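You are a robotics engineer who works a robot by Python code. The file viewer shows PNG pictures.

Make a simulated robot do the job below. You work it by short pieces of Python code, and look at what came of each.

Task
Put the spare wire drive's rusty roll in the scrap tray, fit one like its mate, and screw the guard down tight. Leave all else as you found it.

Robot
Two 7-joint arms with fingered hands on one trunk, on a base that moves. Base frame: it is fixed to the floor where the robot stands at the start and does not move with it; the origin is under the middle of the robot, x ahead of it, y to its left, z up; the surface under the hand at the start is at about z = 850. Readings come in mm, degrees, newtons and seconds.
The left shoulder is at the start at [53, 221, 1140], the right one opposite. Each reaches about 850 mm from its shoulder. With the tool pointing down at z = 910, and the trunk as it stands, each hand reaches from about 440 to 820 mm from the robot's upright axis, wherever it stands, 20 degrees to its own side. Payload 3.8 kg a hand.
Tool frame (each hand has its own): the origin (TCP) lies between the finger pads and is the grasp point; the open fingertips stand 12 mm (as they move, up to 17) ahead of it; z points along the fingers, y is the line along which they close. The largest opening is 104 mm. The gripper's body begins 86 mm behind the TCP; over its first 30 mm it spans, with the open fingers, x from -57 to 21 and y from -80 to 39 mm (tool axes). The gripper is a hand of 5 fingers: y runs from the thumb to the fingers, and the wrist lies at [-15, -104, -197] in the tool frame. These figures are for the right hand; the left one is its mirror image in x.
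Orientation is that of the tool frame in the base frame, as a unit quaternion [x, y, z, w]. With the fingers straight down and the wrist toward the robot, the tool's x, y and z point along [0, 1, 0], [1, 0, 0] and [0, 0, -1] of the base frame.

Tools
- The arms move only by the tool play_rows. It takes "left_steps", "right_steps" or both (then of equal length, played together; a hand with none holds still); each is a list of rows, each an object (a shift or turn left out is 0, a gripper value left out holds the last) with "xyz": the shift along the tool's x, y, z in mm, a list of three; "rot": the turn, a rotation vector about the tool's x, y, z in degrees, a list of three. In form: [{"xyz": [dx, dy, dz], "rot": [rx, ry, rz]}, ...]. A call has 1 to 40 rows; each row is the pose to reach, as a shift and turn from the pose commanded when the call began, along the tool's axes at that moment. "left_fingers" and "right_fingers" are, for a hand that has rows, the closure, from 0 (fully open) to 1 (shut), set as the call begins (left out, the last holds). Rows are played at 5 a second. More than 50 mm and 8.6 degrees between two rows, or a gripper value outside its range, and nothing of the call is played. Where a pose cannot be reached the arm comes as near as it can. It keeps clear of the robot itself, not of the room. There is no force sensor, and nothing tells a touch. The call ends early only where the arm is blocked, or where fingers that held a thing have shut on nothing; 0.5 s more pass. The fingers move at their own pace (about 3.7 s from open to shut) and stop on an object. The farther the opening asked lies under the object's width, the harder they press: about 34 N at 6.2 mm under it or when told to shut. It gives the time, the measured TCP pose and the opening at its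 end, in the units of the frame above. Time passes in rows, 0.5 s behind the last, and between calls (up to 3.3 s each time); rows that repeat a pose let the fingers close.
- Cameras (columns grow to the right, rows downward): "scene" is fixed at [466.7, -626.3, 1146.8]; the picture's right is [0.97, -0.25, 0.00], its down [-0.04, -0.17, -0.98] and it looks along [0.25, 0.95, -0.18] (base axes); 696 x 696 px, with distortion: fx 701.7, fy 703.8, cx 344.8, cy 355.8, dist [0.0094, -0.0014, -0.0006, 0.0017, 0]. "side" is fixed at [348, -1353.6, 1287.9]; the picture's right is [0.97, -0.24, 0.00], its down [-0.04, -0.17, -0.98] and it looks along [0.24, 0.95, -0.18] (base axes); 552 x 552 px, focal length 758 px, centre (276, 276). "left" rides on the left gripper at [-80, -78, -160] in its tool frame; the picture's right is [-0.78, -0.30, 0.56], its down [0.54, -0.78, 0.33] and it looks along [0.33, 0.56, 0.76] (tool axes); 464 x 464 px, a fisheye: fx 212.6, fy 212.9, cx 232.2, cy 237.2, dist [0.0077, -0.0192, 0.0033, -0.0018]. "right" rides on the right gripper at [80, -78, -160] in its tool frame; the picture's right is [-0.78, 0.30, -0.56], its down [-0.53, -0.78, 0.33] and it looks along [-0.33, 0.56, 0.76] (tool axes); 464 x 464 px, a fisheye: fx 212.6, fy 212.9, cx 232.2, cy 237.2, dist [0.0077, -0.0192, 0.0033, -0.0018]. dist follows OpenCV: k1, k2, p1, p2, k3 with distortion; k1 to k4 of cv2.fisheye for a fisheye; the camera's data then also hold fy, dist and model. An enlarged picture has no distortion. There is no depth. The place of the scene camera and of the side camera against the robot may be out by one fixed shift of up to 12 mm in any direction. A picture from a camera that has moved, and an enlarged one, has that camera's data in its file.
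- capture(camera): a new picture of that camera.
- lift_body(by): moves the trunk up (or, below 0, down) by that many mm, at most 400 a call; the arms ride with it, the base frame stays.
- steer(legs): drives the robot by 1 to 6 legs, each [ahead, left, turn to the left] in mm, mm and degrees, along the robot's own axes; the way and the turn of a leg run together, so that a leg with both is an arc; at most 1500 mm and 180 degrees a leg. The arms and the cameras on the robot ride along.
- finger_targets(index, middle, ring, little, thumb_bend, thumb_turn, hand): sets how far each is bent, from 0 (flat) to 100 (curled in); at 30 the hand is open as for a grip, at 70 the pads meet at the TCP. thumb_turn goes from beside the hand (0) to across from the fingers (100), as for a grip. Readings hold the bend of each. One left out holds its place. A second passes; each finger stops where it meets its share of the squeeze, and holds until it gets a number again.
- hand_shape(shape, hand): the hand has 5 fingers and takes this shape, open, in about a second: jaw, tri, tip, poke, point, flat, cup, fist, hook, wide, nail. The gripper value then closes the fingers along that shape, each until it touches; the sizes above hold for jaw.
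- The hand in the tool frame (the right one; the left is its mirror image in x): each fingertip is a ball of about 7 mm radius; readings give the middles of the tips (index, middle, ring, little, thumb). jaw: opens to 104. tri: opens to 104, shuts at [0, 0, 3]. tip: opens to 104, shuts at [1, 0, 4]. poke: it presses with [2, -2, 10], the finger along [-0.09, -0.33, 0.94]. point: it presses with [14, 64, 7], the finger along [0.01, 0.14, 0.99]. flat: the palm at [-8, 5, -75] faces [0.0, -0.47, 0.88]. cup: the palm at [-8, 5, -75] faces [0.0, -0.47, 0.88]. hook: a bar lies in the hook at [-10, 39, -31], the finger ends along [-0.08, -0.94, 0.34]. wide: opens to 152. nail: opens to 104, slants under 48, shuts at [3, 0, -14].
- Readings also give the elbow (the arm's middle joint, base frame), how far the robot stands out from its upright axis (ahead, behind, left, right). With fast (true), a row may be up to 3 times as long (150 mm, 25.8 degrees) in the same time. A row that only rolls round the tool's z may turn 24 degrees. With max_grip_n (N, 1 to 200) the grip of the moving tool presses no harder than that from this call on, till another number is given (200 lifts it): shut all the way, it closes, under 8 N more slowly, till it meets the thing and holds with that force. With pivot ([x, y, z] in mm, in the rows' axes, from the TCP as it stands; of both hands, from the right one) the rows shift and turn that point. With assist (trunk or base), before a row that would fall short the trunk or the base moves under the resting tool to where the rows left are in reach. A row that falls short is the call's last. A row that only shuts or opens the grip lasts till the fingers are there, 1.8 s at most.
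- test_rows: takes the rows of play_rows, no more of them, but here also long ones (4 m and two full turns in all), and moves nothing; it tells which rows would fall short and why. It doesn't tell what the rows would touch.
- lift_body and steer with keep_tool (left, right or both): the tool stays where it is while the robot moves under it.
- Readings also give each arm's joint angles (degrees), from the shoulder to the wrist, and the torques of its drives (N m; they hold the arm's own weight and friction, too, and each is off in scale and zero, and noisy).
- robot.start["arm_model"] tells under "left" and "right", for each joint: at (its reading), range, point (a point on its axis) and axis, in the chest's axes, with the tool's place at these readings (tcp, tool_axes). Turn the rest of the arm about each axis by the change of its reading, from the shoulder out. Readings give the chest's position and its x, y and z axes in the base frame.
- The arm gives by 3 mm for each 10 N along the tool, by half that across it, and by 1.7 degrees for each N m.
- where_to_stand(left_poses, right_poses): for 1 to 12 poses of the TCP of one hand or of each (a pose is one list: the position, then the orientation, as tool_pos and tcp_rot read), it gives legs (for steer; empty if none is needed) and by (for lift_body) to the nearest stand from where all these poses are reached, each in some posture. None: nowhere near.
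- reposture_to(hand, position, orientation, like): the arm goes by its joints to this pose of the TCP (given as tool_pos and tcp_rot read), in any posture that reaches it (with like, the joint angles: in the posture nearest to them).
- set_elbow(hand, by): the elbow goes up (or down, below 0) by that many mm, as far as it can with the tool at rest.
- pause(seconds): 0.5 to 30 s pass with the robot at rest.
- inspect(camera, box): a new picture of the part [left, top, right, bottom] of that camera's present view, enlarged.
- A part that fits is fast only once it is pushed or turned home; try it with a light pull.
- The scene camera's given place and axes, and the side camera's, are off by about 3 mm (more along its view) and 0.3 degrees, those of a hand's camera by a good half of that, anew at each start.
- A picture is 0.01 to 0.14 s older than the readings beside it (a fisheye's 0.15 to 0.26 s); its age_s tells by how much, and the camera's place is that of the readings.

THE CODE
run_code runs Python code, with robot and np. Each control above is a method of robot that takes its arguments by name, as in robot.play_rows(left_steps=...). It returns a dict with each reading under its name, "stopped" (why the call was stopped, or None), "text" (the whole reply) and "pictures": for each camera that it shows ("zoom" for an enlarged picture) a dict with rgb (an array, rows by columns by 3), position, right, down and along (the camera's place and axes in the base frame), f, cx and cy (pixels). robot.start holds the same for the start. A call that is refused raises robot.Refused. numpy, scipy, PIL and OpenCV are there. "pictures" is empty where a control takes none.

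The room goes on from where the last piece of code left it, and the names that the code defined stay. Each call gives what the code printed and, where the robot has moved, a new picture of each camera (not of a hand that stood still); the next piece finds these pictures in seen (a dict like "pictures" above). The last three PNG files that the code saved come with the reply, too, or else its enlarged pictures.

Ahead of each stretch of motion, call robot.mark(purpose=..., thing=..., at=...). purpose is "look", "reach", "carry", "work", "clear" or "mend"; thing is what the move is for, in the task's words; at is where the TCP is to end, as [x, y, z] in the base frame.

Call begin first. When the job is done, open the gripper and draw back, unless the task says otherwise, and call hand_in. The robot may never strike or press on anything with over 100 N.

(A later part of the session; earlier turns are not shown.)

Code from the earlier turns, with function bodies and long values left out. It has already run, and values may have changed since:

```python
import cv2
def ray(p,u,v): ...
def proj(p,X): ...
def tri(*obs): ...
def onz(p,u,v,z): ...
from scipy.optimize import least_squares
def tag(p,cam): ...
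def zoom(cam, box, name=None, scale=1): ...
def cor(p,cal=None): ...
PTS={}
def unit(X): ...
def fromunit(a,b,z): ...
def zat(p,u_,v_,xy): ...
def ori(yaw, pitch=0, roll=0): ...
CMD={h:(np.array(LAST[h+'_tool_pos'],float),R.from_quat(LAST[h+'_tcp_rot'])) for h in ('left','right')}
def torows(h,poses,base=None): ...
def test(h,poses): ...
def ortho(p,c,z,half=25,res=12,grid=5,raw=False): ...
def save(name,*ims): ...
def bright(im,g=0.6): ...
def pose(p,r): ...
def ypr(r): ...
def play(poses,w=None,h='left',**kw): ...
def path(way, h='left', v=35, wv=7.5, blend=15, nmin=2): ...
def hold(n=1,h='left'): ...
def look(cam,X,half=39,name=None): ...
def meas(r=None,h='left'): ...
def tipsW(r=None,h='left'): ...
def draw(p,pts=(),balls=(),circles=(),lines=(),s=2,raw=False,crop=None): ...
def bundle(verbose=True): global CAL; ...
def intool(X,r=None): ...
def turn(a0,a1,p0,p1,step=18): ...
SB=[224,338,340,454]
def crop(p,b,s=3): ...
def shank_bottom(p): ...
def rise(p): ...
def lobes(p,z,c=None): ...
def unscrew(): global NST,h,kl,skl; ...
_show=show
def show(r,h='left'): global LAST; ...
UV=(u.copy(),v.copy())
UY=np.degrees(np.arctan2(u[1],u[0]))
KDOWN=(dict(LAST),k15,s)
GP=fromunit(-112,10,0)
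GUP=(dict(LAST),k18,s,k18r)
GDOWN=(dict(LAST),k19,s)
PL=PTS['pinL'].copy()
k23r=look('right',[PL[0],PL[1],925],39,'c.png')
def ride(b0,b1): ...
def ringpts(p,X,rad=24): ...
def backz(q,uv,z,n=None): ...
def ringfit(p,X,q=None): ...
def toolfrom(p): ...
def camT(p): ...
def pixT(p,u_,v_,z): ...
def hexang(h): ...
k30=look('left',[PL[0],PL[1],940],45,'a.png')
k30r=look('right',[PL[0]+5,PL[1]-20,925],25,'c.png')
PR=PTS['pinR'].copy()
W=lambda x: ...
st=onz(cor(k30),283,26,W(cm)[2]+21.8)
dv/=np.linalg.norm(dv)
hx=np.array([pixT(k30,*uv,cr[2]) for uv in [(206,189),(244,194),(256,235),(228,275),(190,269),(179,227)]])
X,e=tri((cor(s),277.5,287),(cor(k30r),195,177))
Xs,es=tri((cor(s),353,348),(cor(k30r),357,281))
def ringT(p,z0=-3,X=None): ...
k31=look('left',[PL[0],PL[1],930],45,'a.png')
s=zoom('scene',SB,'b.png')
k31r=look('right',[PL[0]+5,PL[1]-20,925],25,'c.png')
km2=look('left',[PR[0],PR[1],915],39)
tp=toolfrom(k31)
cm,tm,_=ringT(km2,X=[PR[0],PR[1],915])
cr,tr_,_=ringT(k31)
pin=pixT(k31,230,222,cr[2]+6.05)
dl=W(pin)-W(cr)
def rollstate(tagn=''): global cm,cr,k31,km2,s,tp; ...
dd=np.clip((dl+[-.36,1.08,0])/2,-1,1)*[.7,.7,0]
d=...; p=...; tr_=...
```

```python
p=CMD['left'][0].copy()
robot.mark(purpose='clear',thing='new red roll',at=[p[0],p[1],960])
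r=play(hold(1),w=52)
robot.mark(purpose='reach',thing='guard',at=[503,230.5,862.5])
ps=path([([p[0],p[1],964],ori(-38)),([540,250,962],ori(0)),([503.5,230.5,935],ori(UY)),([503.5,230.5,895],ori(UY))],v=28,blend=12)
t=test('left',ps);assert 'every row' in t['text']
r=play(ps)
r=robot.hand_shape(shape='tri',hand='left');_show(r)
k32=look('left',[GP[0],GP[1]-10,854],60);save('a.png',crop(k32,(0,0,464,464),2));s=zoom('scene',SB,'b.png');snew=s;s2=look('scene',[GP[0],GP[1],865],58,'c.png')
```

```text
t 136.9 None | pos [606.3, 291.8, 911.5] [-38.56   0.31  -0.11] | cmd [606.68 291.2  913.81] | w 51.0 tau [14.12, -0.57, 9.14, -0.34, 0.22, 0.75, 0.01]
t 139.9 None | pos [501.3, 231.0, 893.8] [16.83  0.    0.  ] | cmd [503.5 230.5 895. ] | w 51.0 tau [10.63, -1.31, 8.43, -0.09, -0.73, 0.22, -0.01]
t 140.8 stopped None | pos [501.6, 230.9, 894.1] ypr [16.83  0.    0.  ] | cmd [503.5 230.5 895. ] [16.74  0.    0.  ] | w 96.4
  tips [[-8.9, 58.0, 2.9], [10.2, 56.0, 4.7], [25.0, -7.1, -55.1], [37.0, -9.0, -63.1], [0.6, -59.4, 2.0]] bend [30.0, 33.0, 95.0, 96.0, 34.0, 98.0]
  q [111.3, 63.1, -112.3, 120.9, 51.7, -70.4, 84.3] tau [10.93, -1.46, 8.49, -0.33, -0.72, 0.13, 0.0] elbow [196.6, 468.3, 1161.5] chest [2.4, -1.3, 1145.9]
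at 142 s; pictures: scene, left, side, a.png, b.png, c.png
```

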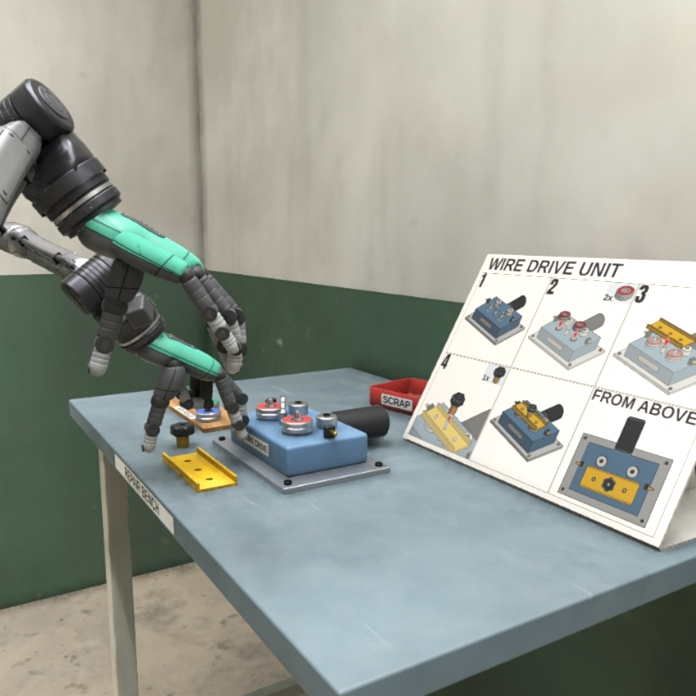

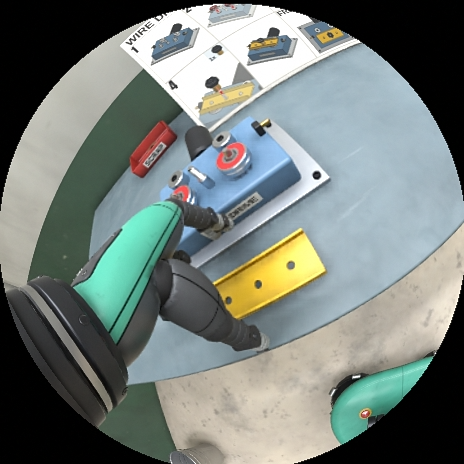

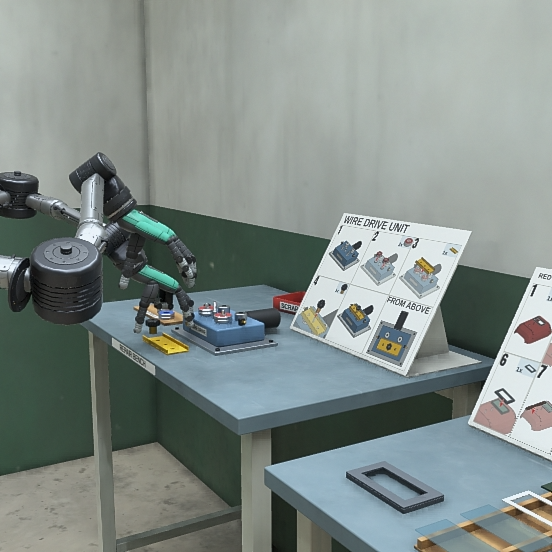

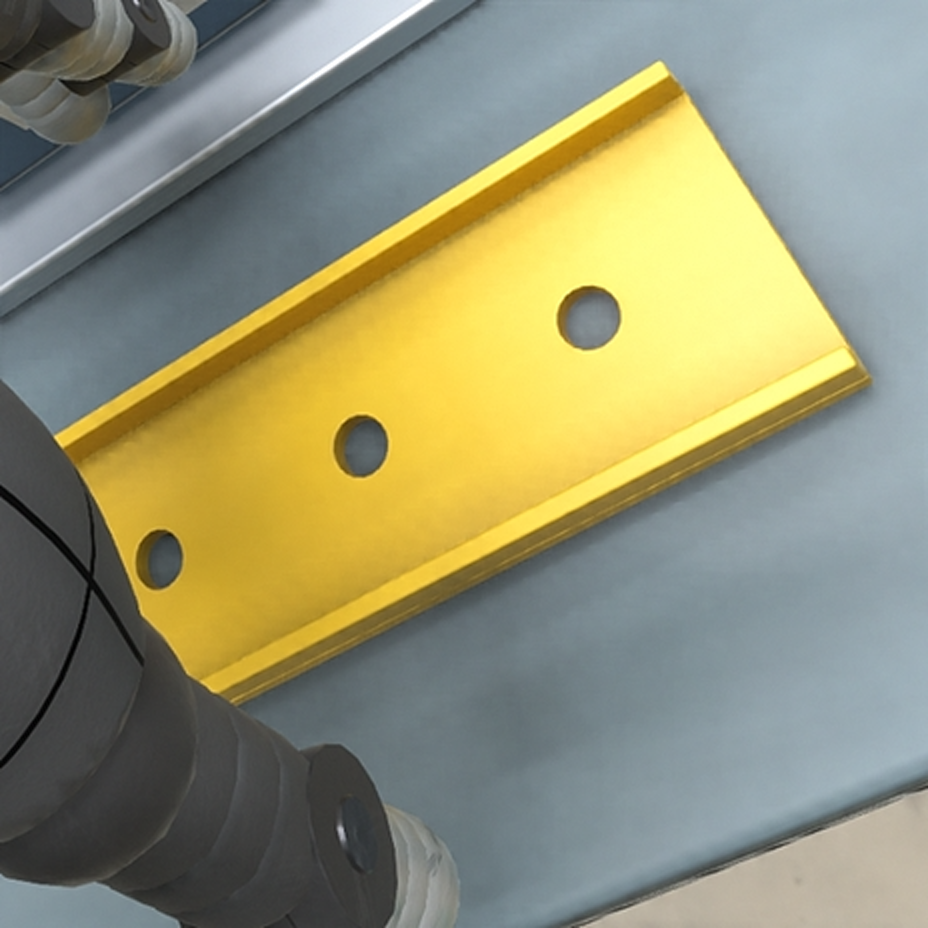

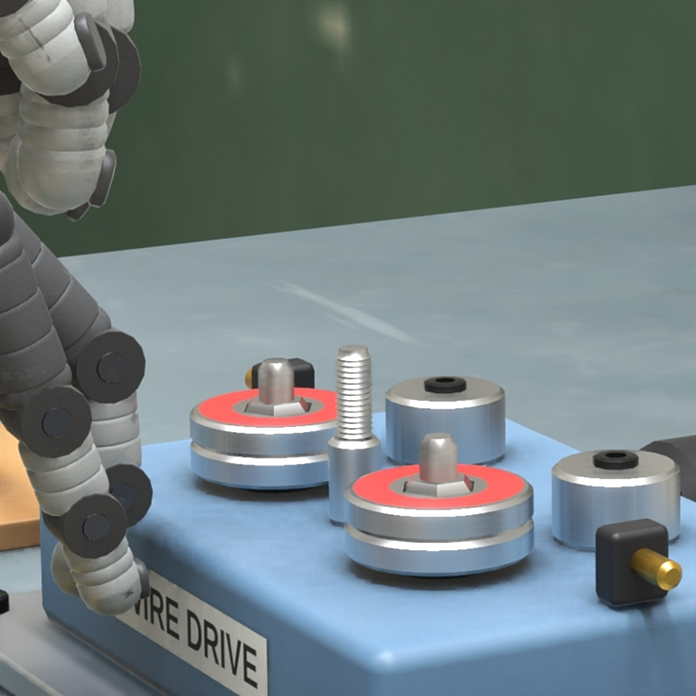

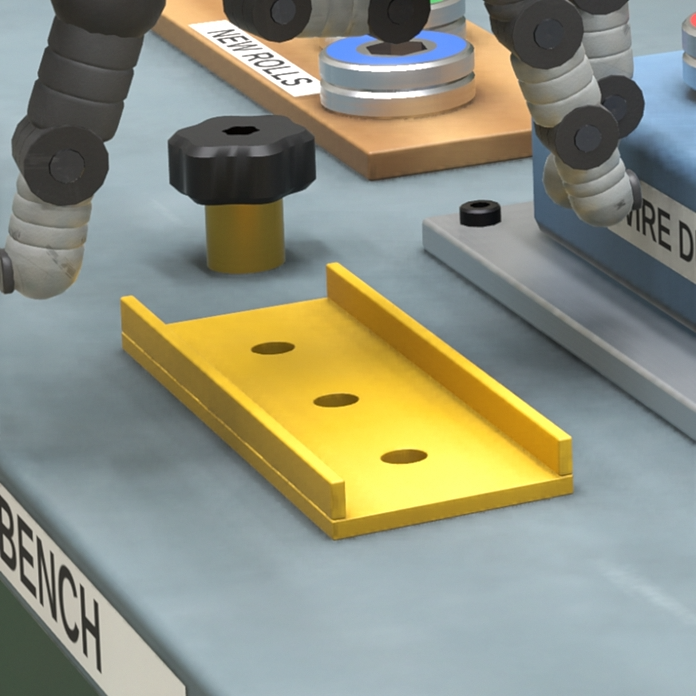

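```python
def holes(p):
    im=np.asarray(p['rgb']).astype(np.float32);S=3
    f=cv2.resize(cv2.GaussianBlur(im,(0,0),.6),None,fx=S,fy=S,interpolation=cv2.INTER_CUBIC)
    m=((f[...,0]>170)&(f[...,0]-f[...,2]>50)).astype(np.uint8)
    cs,hi=cv2.findContours(m,cv2.RETR_CCOMP,cv2.CHAIN_APPROX_NONE);out=[]
    for c,hh in zip(cs,hi[0]):
        if hh[3]>=0 and 150<len(c)<700:
            (x,y),(a,b),_=cv2.fitEllipse(c)
            if abs(cv2.contourArea(c)/(np.pi*a*b/4)-1)<.05: out.append(((x+.5)/S-.5,(y+.5)/S-.5))
    return sorted(out)
def guardT(p):
    hs=holes(p);n=len(hs)
    f=lambda z:np.linalg.norm(pixT(p,*hs[0],z[0])-pixT(p,*hs[-1],z[0]))-40*(n-1)
    z=least_squares(f,[10]).x[0];P=np.array([pixT(p,*h_,z) for h_ in hs]);d=P[0]-P[-1]
    return P[-2],-np.degrees(np.arctan2(d[1],d[0])),np.round(hs,1)
print('now',guardT(k32));print('down',guardT(GDOWN[1]));print('up',guardT(GUP[1]))
g1,a1,_=guardT(k32);g0,a0,_=guardT(GDOWN[1])
p,q=CMD['left'];mv=g1-np.array([-0.5,-1.5,g0[2]]);print(mv)
assert np.abs(mv[:2]).max()<5 and 28<mv[2]<36
yaw=UY+a1
rows=[(p+q.apply([mv[0]*a,mv[1]*a,(mv[2]-.3)*b]),ori(UY+a1*a)) for a,b in((.3,.04),(.6,.1),(1,.18),(1,.27),(1,.37),(1,.48),(1,.6),(1,.73),(1,.85),(1,.95),(1,1))]
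r=play(rows,w=61);_show(r)
k33=look('left',[GP[0],GP[1]-10,854],60,'a.png');print(guardT(k33));s2=look('scene',[GP[0],GP[1],865],58,'c.png')
```

```text
now (array([-0.96,  0.73, 40.53]), np.float64(0.0728083726063615), array([[ 79.3, 279.4],
       [180. , 222.6],
       [294. , 158.4]]))
down (array([-0.66, -2.36,  7.58]), np.float64(0.05342486095632401), array([[231.2, 225.3],
       [351.1, 155. ]]))
up (array([-1.01, -2.07,  4.68]), np.float64(-0.016343899183149317), array([[184.1, 200.5],
       [302.8, 130.7]]))
[-0.46  2.23 32.95]
t 146.6 None | pos [504.0, 229.8, 862.5] [16.83  0.23  0.12] | cmd [505.76 230.7  862.35] | w 61.0 tau [10.04, -1.75, 8.06, -0.18, -0.64, 0.2, 0.04]
t 146.6 stopped None | pos [504.0, 229.8, 862.5] ypr [16.83  0.23  0.12] | cmd [505.76 230.7  862.35] [16.81  0.    0.  ] | w 61.0
  tips [[-9.3, 37.4, 4.2], [8.9, 36.7, 2.8], [25.0, -7.1, -55.1], [36.0, -9.2, -62.1], [0.1, -38.3, 2.7]] bend [47.0, 47.0, 95.0, 96.0, 46.0, 99.0]
  q [108.0, 61.1, -115.0, 118.7, 47.2, -67.2, 87.6] tau [10.04, -1.75, 8.06, -0.18, -0.64, 0.2, 0.04] elbow [205.3, 462.0, 1157.4] chest [1.7, -1.3, 1146.4]
(array([ 0.48, -1.9 ,  7.52]), np.float64(0.17847195707826757), array([[186.9, 226.4],
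       [316.8, 149.8]]))
at 147 s; pictures: scene, left, side, a.png, c.png
```

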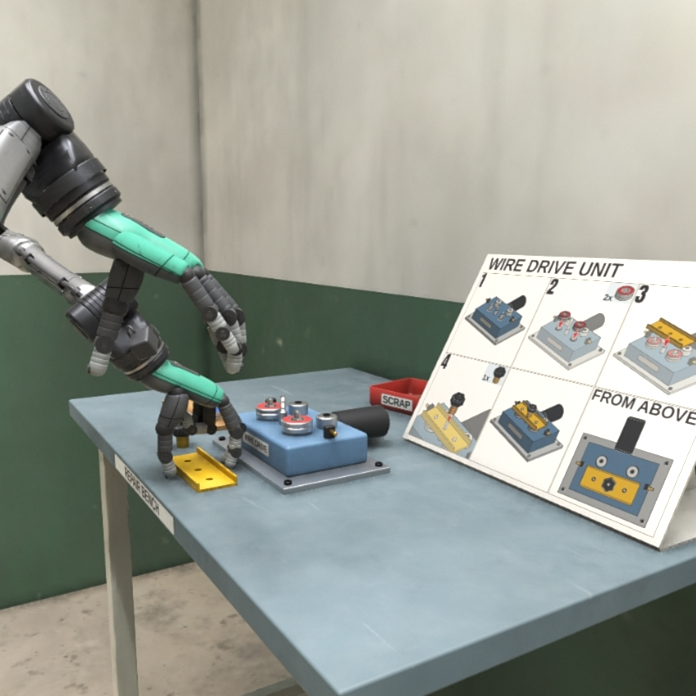

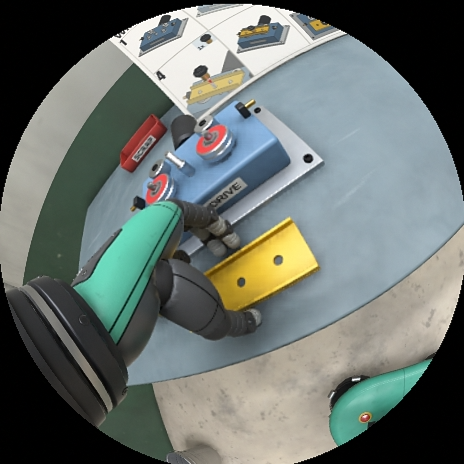

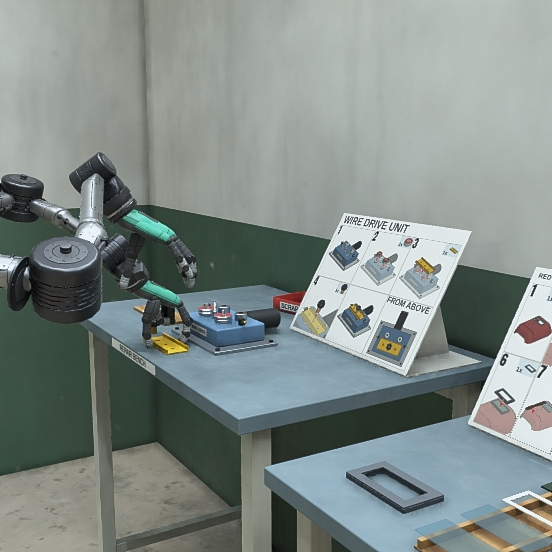

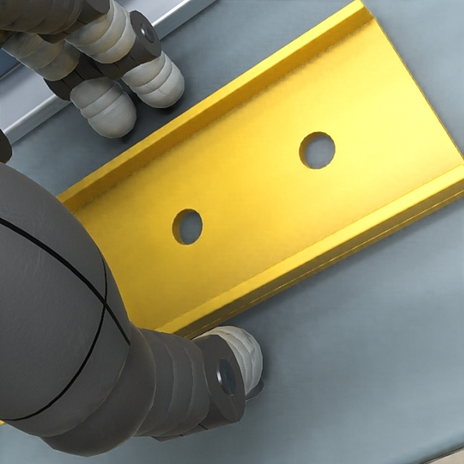

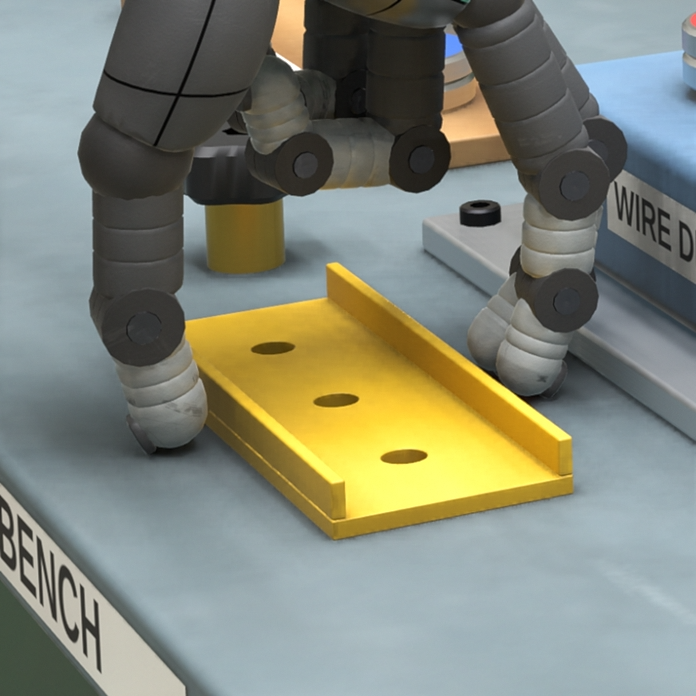

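```python
r=play(hold(1),w=0,max_grip_n=9);_show(r)
k33=look('left',[GP[0],GP[1]-10,854],60);g,a,_=guardT(k33);print(g,a)
assert 38<r['left_gripper_width']<52
robot.mark(purpose='carry',thing='guard',at=[617.5,253.2,928.5])
p,q=CMD['left'];tg=np.array([615.44,253.1,0])-ori(UY).apply([g[0],g[1],0])+[1.2,.3,0]
ps=path([([p[0],p[1],930],q),([p[0]+35,p[1]+7,966],q),([tg[0],tg[1],966],ori(UY-a)),([tg[0],tg[1],953],ori(UY-a))],v=25,blend=12)
t=test('left',ps);assert 'every row' in t['text']
r=play(ps);_show(r)
k34=look('left',[620,235,940],65,'a.png');s=zoom('scene',SB,'b.png');k34r=look('right',[615,253,935],39,'c.png');print(guardT(k34))
```

```text
t 148.3 None | pos [504.0, 230.0, 862.5] [16.83  0.07  0.09] | cmd [505.76 230.7  862.35] | w 45.2 tau [10.1, -0.94, 7.81, 0.06, -0.46, 0.12, -0.02]
t 148.3 stopped None | pos [504.0, 230.0, 862.5] ypr [16.83  0.07  0.09] | cmd [505.76 230.7  862.35] [16.81  0.    0.  ] | w 45.2
  tips [[-9.3, 28.3, 4.5], [8.4, 27.7, 2.9], [25.4, -7.4, -60.6], [35.9, -7.1, -66.5], [-1.0, -32.1, 2.6]] bend [54.0, 54.0, 99.0, 100.0, 52.0, 100.0]
  q [108.0, 61.1, -115.0, 118.7, 47.2, -67.2, 87.6] tau [10.1, -0.94, 7.81, 0.06, -0.46, 0.12, -0.02] elbow [208.0, 461.5, 1155.0] chest [1.6, -1.2, 1146.3]
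[ 0.71 -1.24  6.87] 0.028204498873193477
t 150.9 None | pos [617.4, 253.3, 948.3] [16.83  0.16  0.02] | cmd [618.04 253.07 953.  ] | w 45.2 tau [14.74, -1.34, 9.01, -1.13, -0.7, 0.45, 0.03]
t 150.9 stopped None | pos [617.4, 253.3, 948.3] ypr [16.83  0.16  0.02] | cmd [618.04 253.07 953.  ] [16.71  0.    0.  ] | w 45.2
  tips [[-9.3, 28.3, 4.5], [8.4, 27.7, 2.9], [25.1, -3.6, -65.8], [37.2, -6.3, -71.2], [-1.0, -32.1, 2.6]] bend [54.0, 54.0, 100.0, 100.0, 52.0, 100.0]
  q [113.0, 50.3, -108.2, 92.6, 65.2, -65.0, 66.8] tau [14.74, -1.34, 9.01, -1.13, -0.7, 0.45, 0.03] elbow [244.8, 425.2, 1182.9] chest [1.8, -1.2, 1146.2]
(array([ 0.39, -1.79,  6.1 ]), np.float64(-0.6031944421498893), array([[153.1, 239.3],
       [272.3, 171. ]]))
at 151 s; pictures: scene, left, side, a.png, b.png, c.png
```

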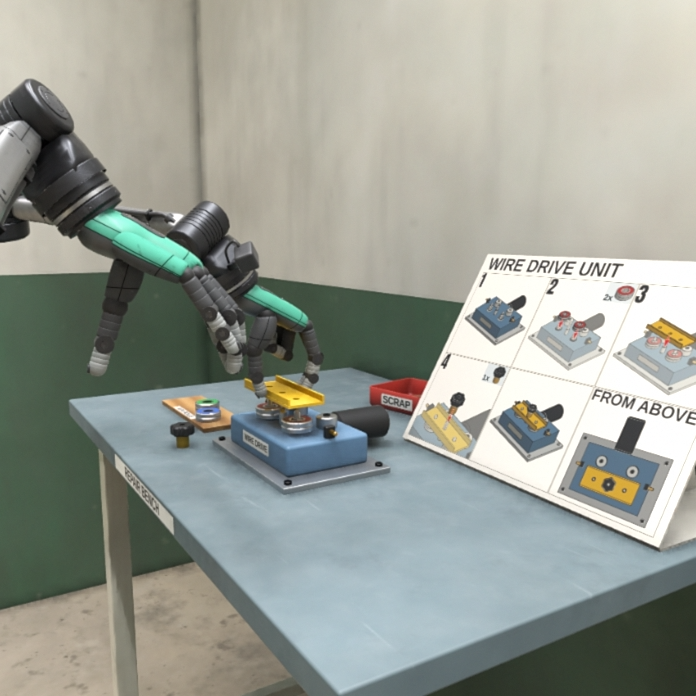

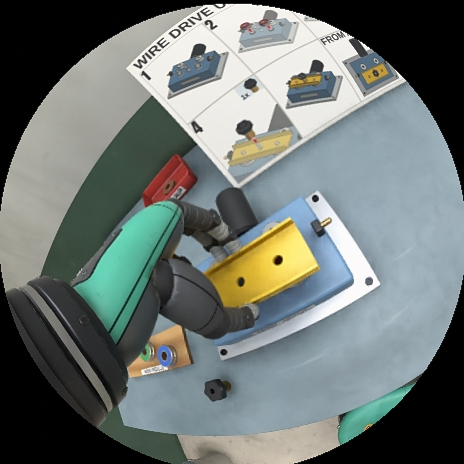

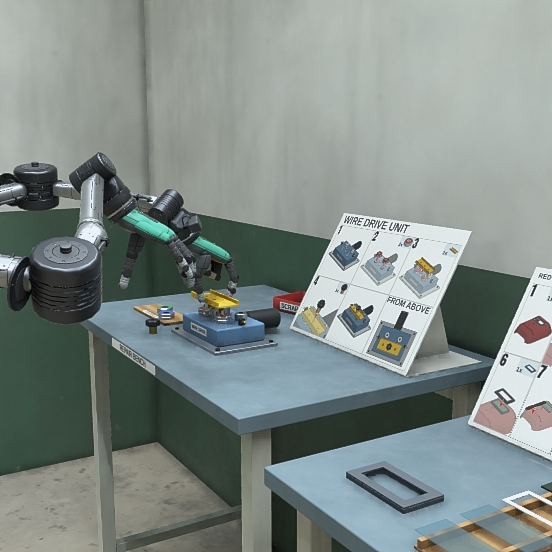

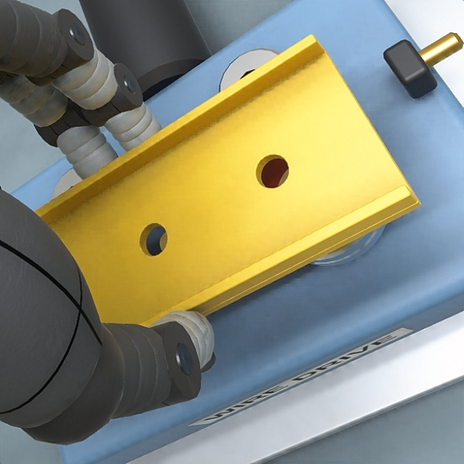

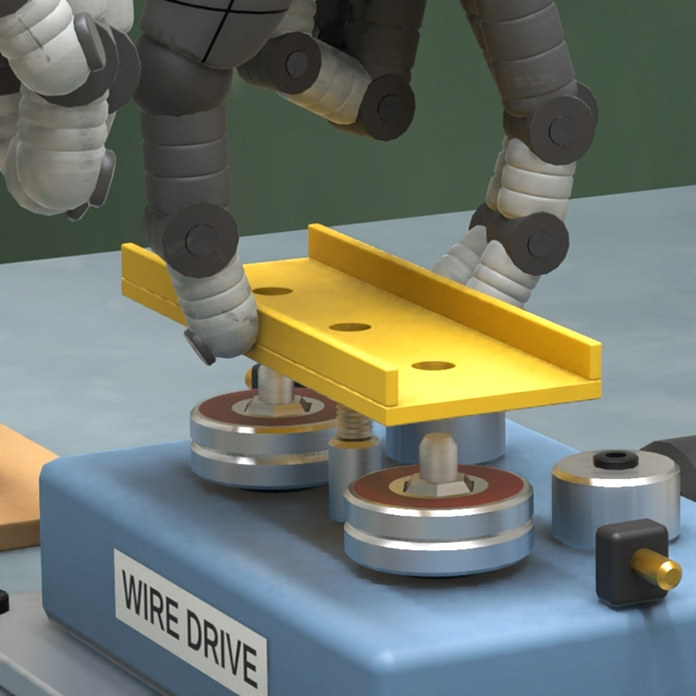

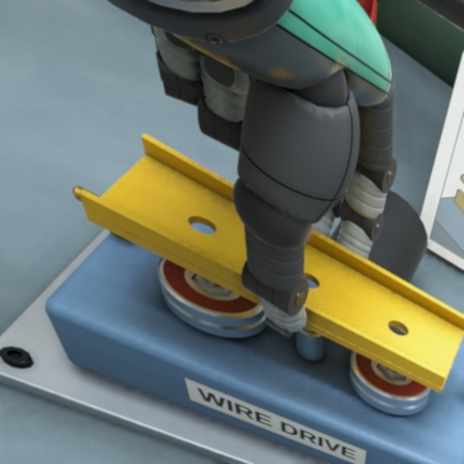

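```python
STUD=np.array([615.44,253.1,936.8])
def fixcam(p,X,u_,v_):
    q=cor(p);o,d=ray(q,u_,v_);w=X-o;q['position']=o+(w-d*(w@d));return q['position']-o
off=fixcam(k31r,STUD,358,282);print(off,fixcam(k34r,PTS['s2'],14,355),k31r['position'],k34r['position'])
qr=cor(k34r);qr['position']=qr['position']+fixcam(k34r,PTS['s2'],14,355)
for nm,a_,b_,T_ in(('L',(273,291),(202,225),PL),('R',(432.5,366),(398.5,328),PR)):
    X,e=tri((cor(s),*a_),(qr,*b_));print(nm,X,X-T_,e)
print('scene C',zat(s,349.5,327,STUD))
kz=look('left',STUD+[0,0,4],14);save('a.png',bright(crop(kz,(100,100,364,364),3),.7))
kp1=look('left',PTS['s1'],20);kp2=look('left',PTS['s2'],20)
save('b.png',ortho(kp1,PTS['s1'],862,10,25,2),ortho(kp2,PTS['s2'],862,10,25,2))
tp=toolfrom(k34);g,a,_=guardT(k34);print('guard centre by hand cam',W(g),ypr(tp[1])[0]+a,tp[0])
```

```text
[-1.22  1.01 -0.46] [-1.06  0.99  0.25] [ 393.3   93.9 1191.6] [ 393.2   94.  1191.5]
L [605.07 294.26 942.42] [ 1.05  2.69 16.51] [1.5 1.5]
R [627.63 216.16 941.98] [ 0.78  1.53 16.1 ] [1.92 1.92]
scene C [614.75 253.21 941.49]
guard centre by hand cam [615.73 254.36 943.19] 16.203435314818087 [617.57 254.5  949.28]
at 151 s; pictures: a.png, b.png
```

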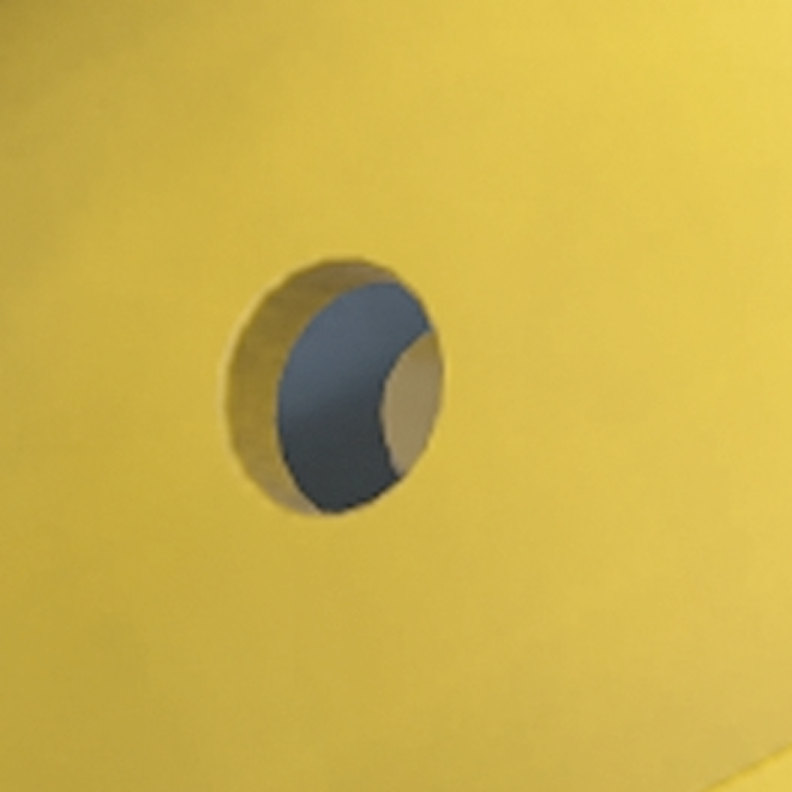

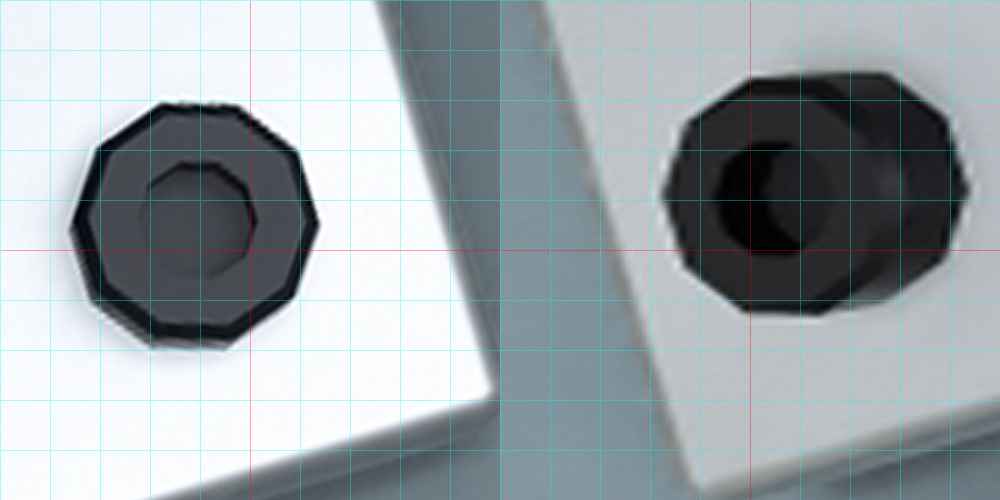

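```python
p=CMD['left'][0].copy();yaw=UY+0.45;dd=np.array([.3,-1.3,0])
r=play([(p+dd*a+[0,0,-dz],ori(yaw)) for a,dz in((1,0.3),(1,1.5),(1,3.5),(1,6),(1,8.5),(1,10))]);_show(r)
k35=look('left',[620,235,930],50,'a.png');s=zoom('scene',SB,'b.png');k35r=look('right',[615,253,930],39,'c.png')
```

```text
t 152.6 None | pos [616.9, 251.4, 939.1] [17.25  0.3   0.21] | cmd [618.34 251.77 943.  ] | w 45.3 tau [13.85, -2.71, 9.36, -0.43, -0.44, 0.8, 0.13]
t 152.6 stopped None | pos [616.9, 251.4, 939.1] ypr [17.25  0.3   0.21] | cmd [618.34 251.77 943.  ] [17.19  0.    0.  ] | w 45.3
  tips [[-9.3, 28.3, 4.5], [9.1, 27.7, 3.3], [25.1, -3.6, -65.8], [37.2, -6.3, -71.2], [-1.0, -32.1, 2.6]] bend [54.0, 54.0, 100.0, 100.0, 52.0, 100.0]
  q [111.9, 49.8, -108.3, 92.3, 64.2, -64.7, 68.1] tau [13.85, -2.71, 9.36, -0.43, -0.44, 0.8, 0.13] elbow [246.8, 422.8, 1181.7] chest [1.7, -1.0, 1146.2]
at 153 s; pictures: scene, left, side, a.png, b.png, c.png
```

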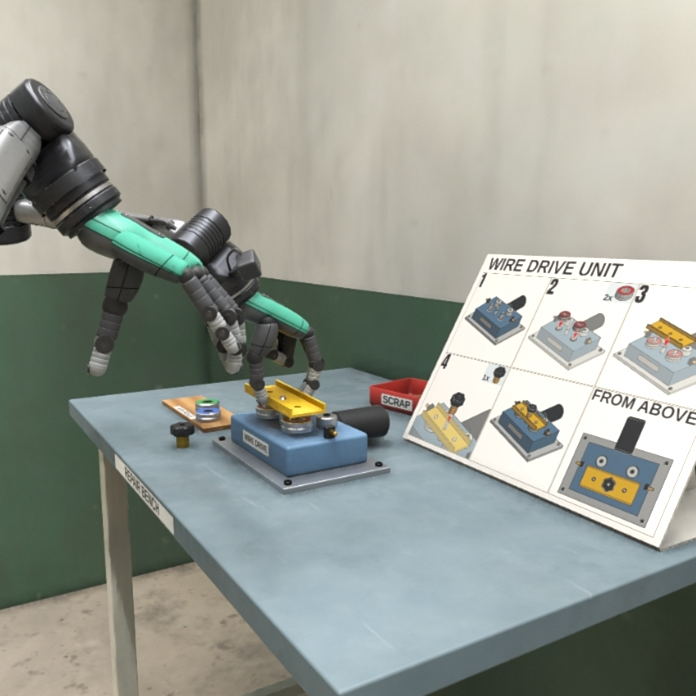

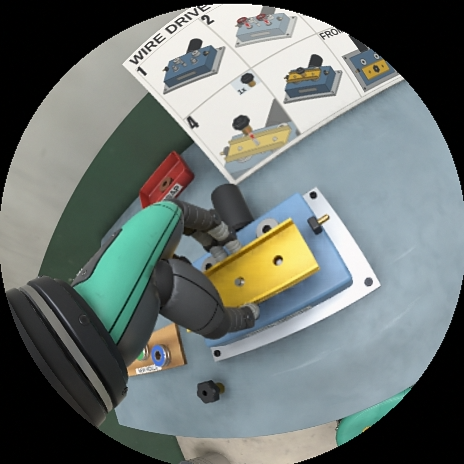

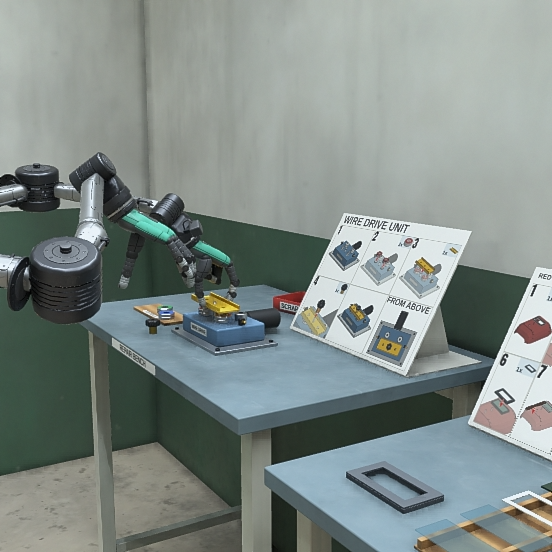

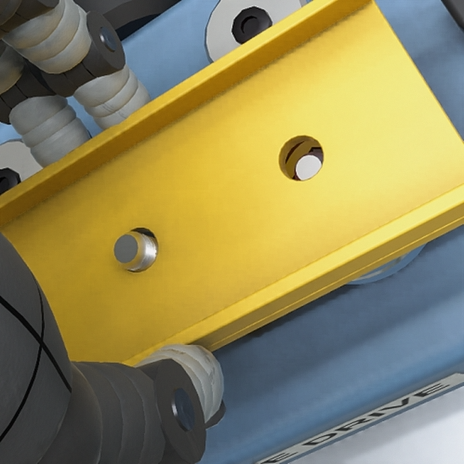

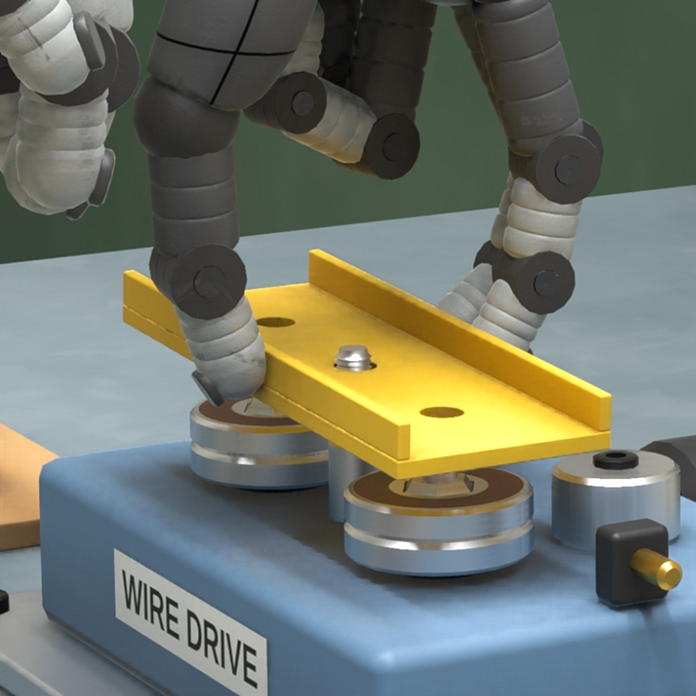

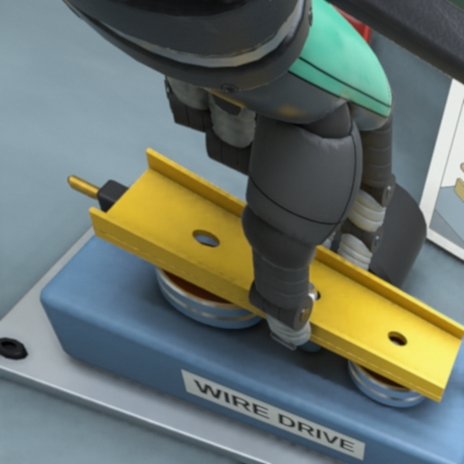

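```python
p=CMD['left'][0].copy();yaw=UY;dd=np.array([-.3,.8,0])
r=play([(p+dd*a+[0,0,-dz],ori(yaw)) for a,dz in((1,0.3),(1,2),(1,4),(1,6),(1,8),(1,10),(1,11))]);_show(r)
k35=look('left',[620,235,925],50,'a.png');s=zoom('scene',SB,'b.png');k35r=look('right',[615,253,930],39,'c.png')
```

```text
t 154.2 None | pos [617.8, 252.5, 928.2] [16.83  0.23  0.12] | cmd [618.04 252.57 932.  ] | w 45.3 tau [14.68, -1.73, 9.26, -1.25, -0.73, 0.5, 0.04]
t 154.2 stopped None | pos [617.8, 252.5, 928.2] ypr [16.83  0.23  0.12] | cmd [618.04 252.57 932.  ] [16.74  0.    0.  ] | w 45.3
  tips [[-9.3, 28.3, 4.5], [9.1, 27.7, 3.3], [25.1, -3.6, -65.8], [37.2, -6.3, -71.2], [-1.3, -31.9, 3.2]] bend [54.0, 54.0, 100.0, 100.0, 52.0, 100.0]
  q [110.7, 50.0, -108.5, 92.2, 63.2, -63.4, 68.1] tau [14.68, -1.73, 9.26, -1.25, -0.73, 0.5, 0.04] elbow [247.7, 425.0, 1177.1] chest [1.7, -1.3, 1146.2]
at 154 s; pictures: scene, left, side, a.png, b.png, c.png
```

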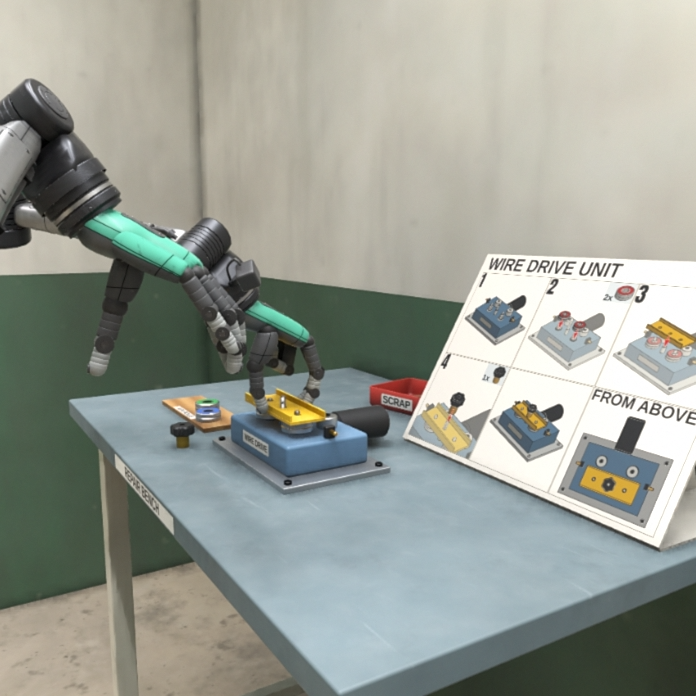

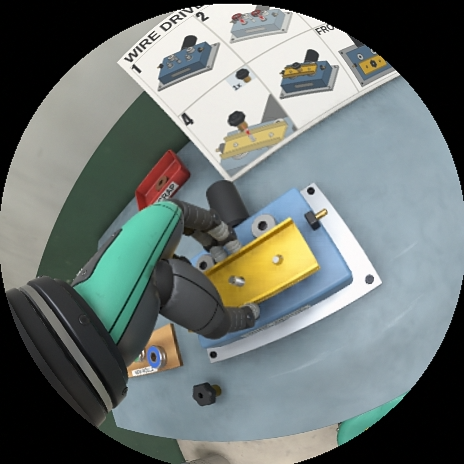

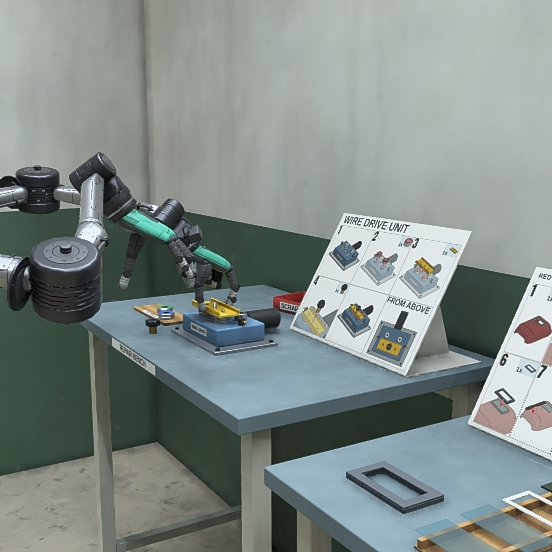

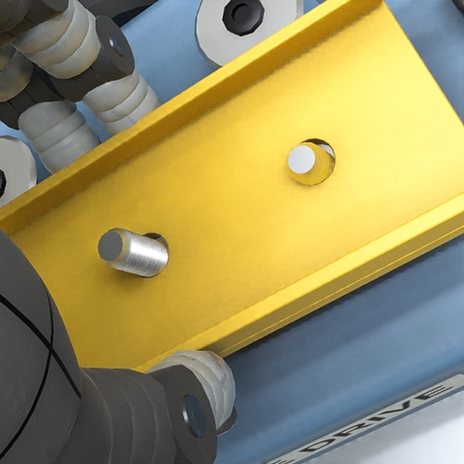

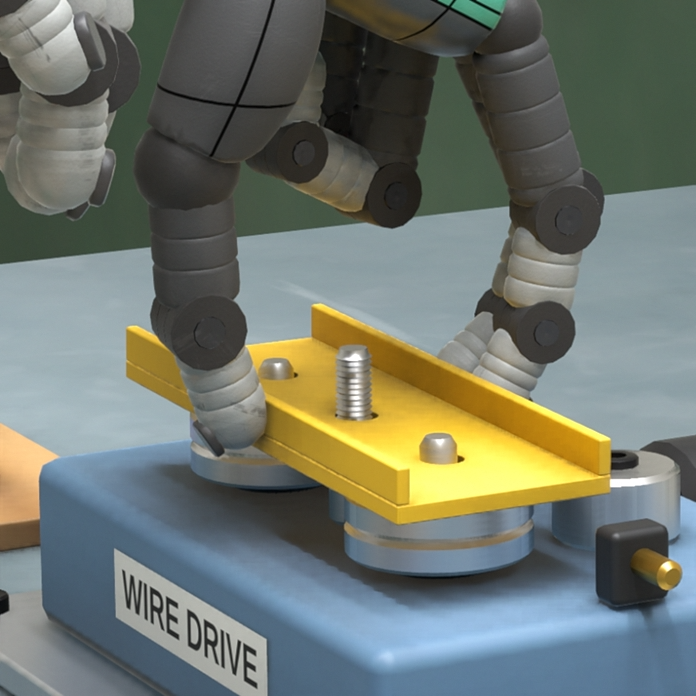

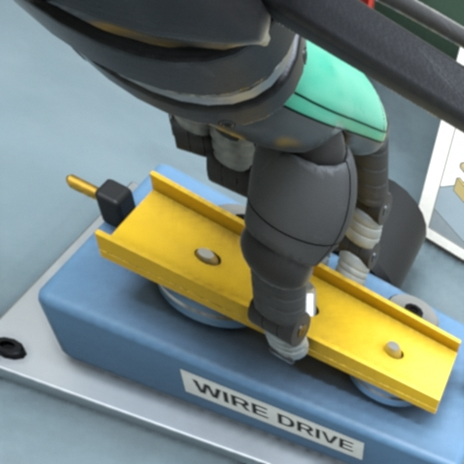

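```python
p=CMD['left'][0].copy()
r=play([(p+[-.4,.2,-1.],ori(UY)),(p+[-.5,.3,-1.8],ori(UY))])
robot.mark(purpose='clear',thing='guard',at=[617,253,960])
r=play(hold(1),w=63)
s=zoom('scene',SB,'c.png')
KB,e=tri((cor(KDOWN[2]),343,321),(cor(s2),239,130),(cor(k23r),119,434));print(KB,e)
KB=np.array([486.3,346.0,882.8])
robot.mark(purpose='reach',thing='guard knob',at=[KB[0],KB[1],880])
p=CMD['left'][0].copy()
ps=path([([p[0],p[1],968],ori(UY)),([KB[0]+35,KB[1]-25,966],ori(UY)),([KB[0]+1.5,KB[1],935],ori(UY)),([KB[0]+1.5,KB[1],905],ori(UY))],v=28,blend=12)
t=test('left',ps);assert 'every row' in t['text']
r=play(ps);_show(r)
k36=look('left',KB,39);save('a.png',bright(crop(k36,(0,0,464,464),2),.7));s2=look('scene',KB,58,'b.png');sg=zoom('scene',SB,'c.png')
```

```text
t 155.0 None | pos [617.1, 252.6, 928.5] [16.83  0.07  0.09] | cmd [617.54 252.87 930.2 ] | w 45.3 tau [13.12, -1.15, 7.95, -0.74, -0.3, 0.09, -0.07]
t 156.5 None | pos [617.5, 253.0, 927.9] [16.83  0.14  0.18] | cmd [617.54 252.87 930.2 ] | w 62.2 tau [14.46, -1.56, 9.0, -1.35, -0.63, 0.35, -0.01]
[486.85 345.77 882.77] [0.17 0.29 0.13]
t 159.4 None | pos [487.9, 344.8, 901.8] [16.83  0.14  0.18] | cmd [487.8 346.  905. ] | w 62.5 tau [8.41, -2.91, 8.88, -0.13, -0.55, 0.39, -0.04]
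t 159.4 stopped None | pos [487.9, 344.8, 901.8] ypr [16.83  0.14  0.18] | cmd [487.8 346.  905. ] [16.74  0.    0.  ] | w 62.5
  tips [[-8.6, 38.6, 4.2], [8.6, 38.2, 4.6], [25.4, -7.4, -55.8], [36.1, -8.5, -61.5], [0.2, -38.4, 3.4]] bend [46.0, 46.0, 95.0, 96.0, 46.0, 99.0]
  q [111.7, 82.4, -110.8, 120.4, 54.3, -63.4, 64.7] tau [8.41, -2.91, 8.88, -0.13, -0.55, 0.39, -0.04] elbow [108.2, 501.0, 1146.4] chest [3.5, -2.9, 1145.7]
at 159 s; pictures: scene, left, side, a.png, b.png, c.png
```

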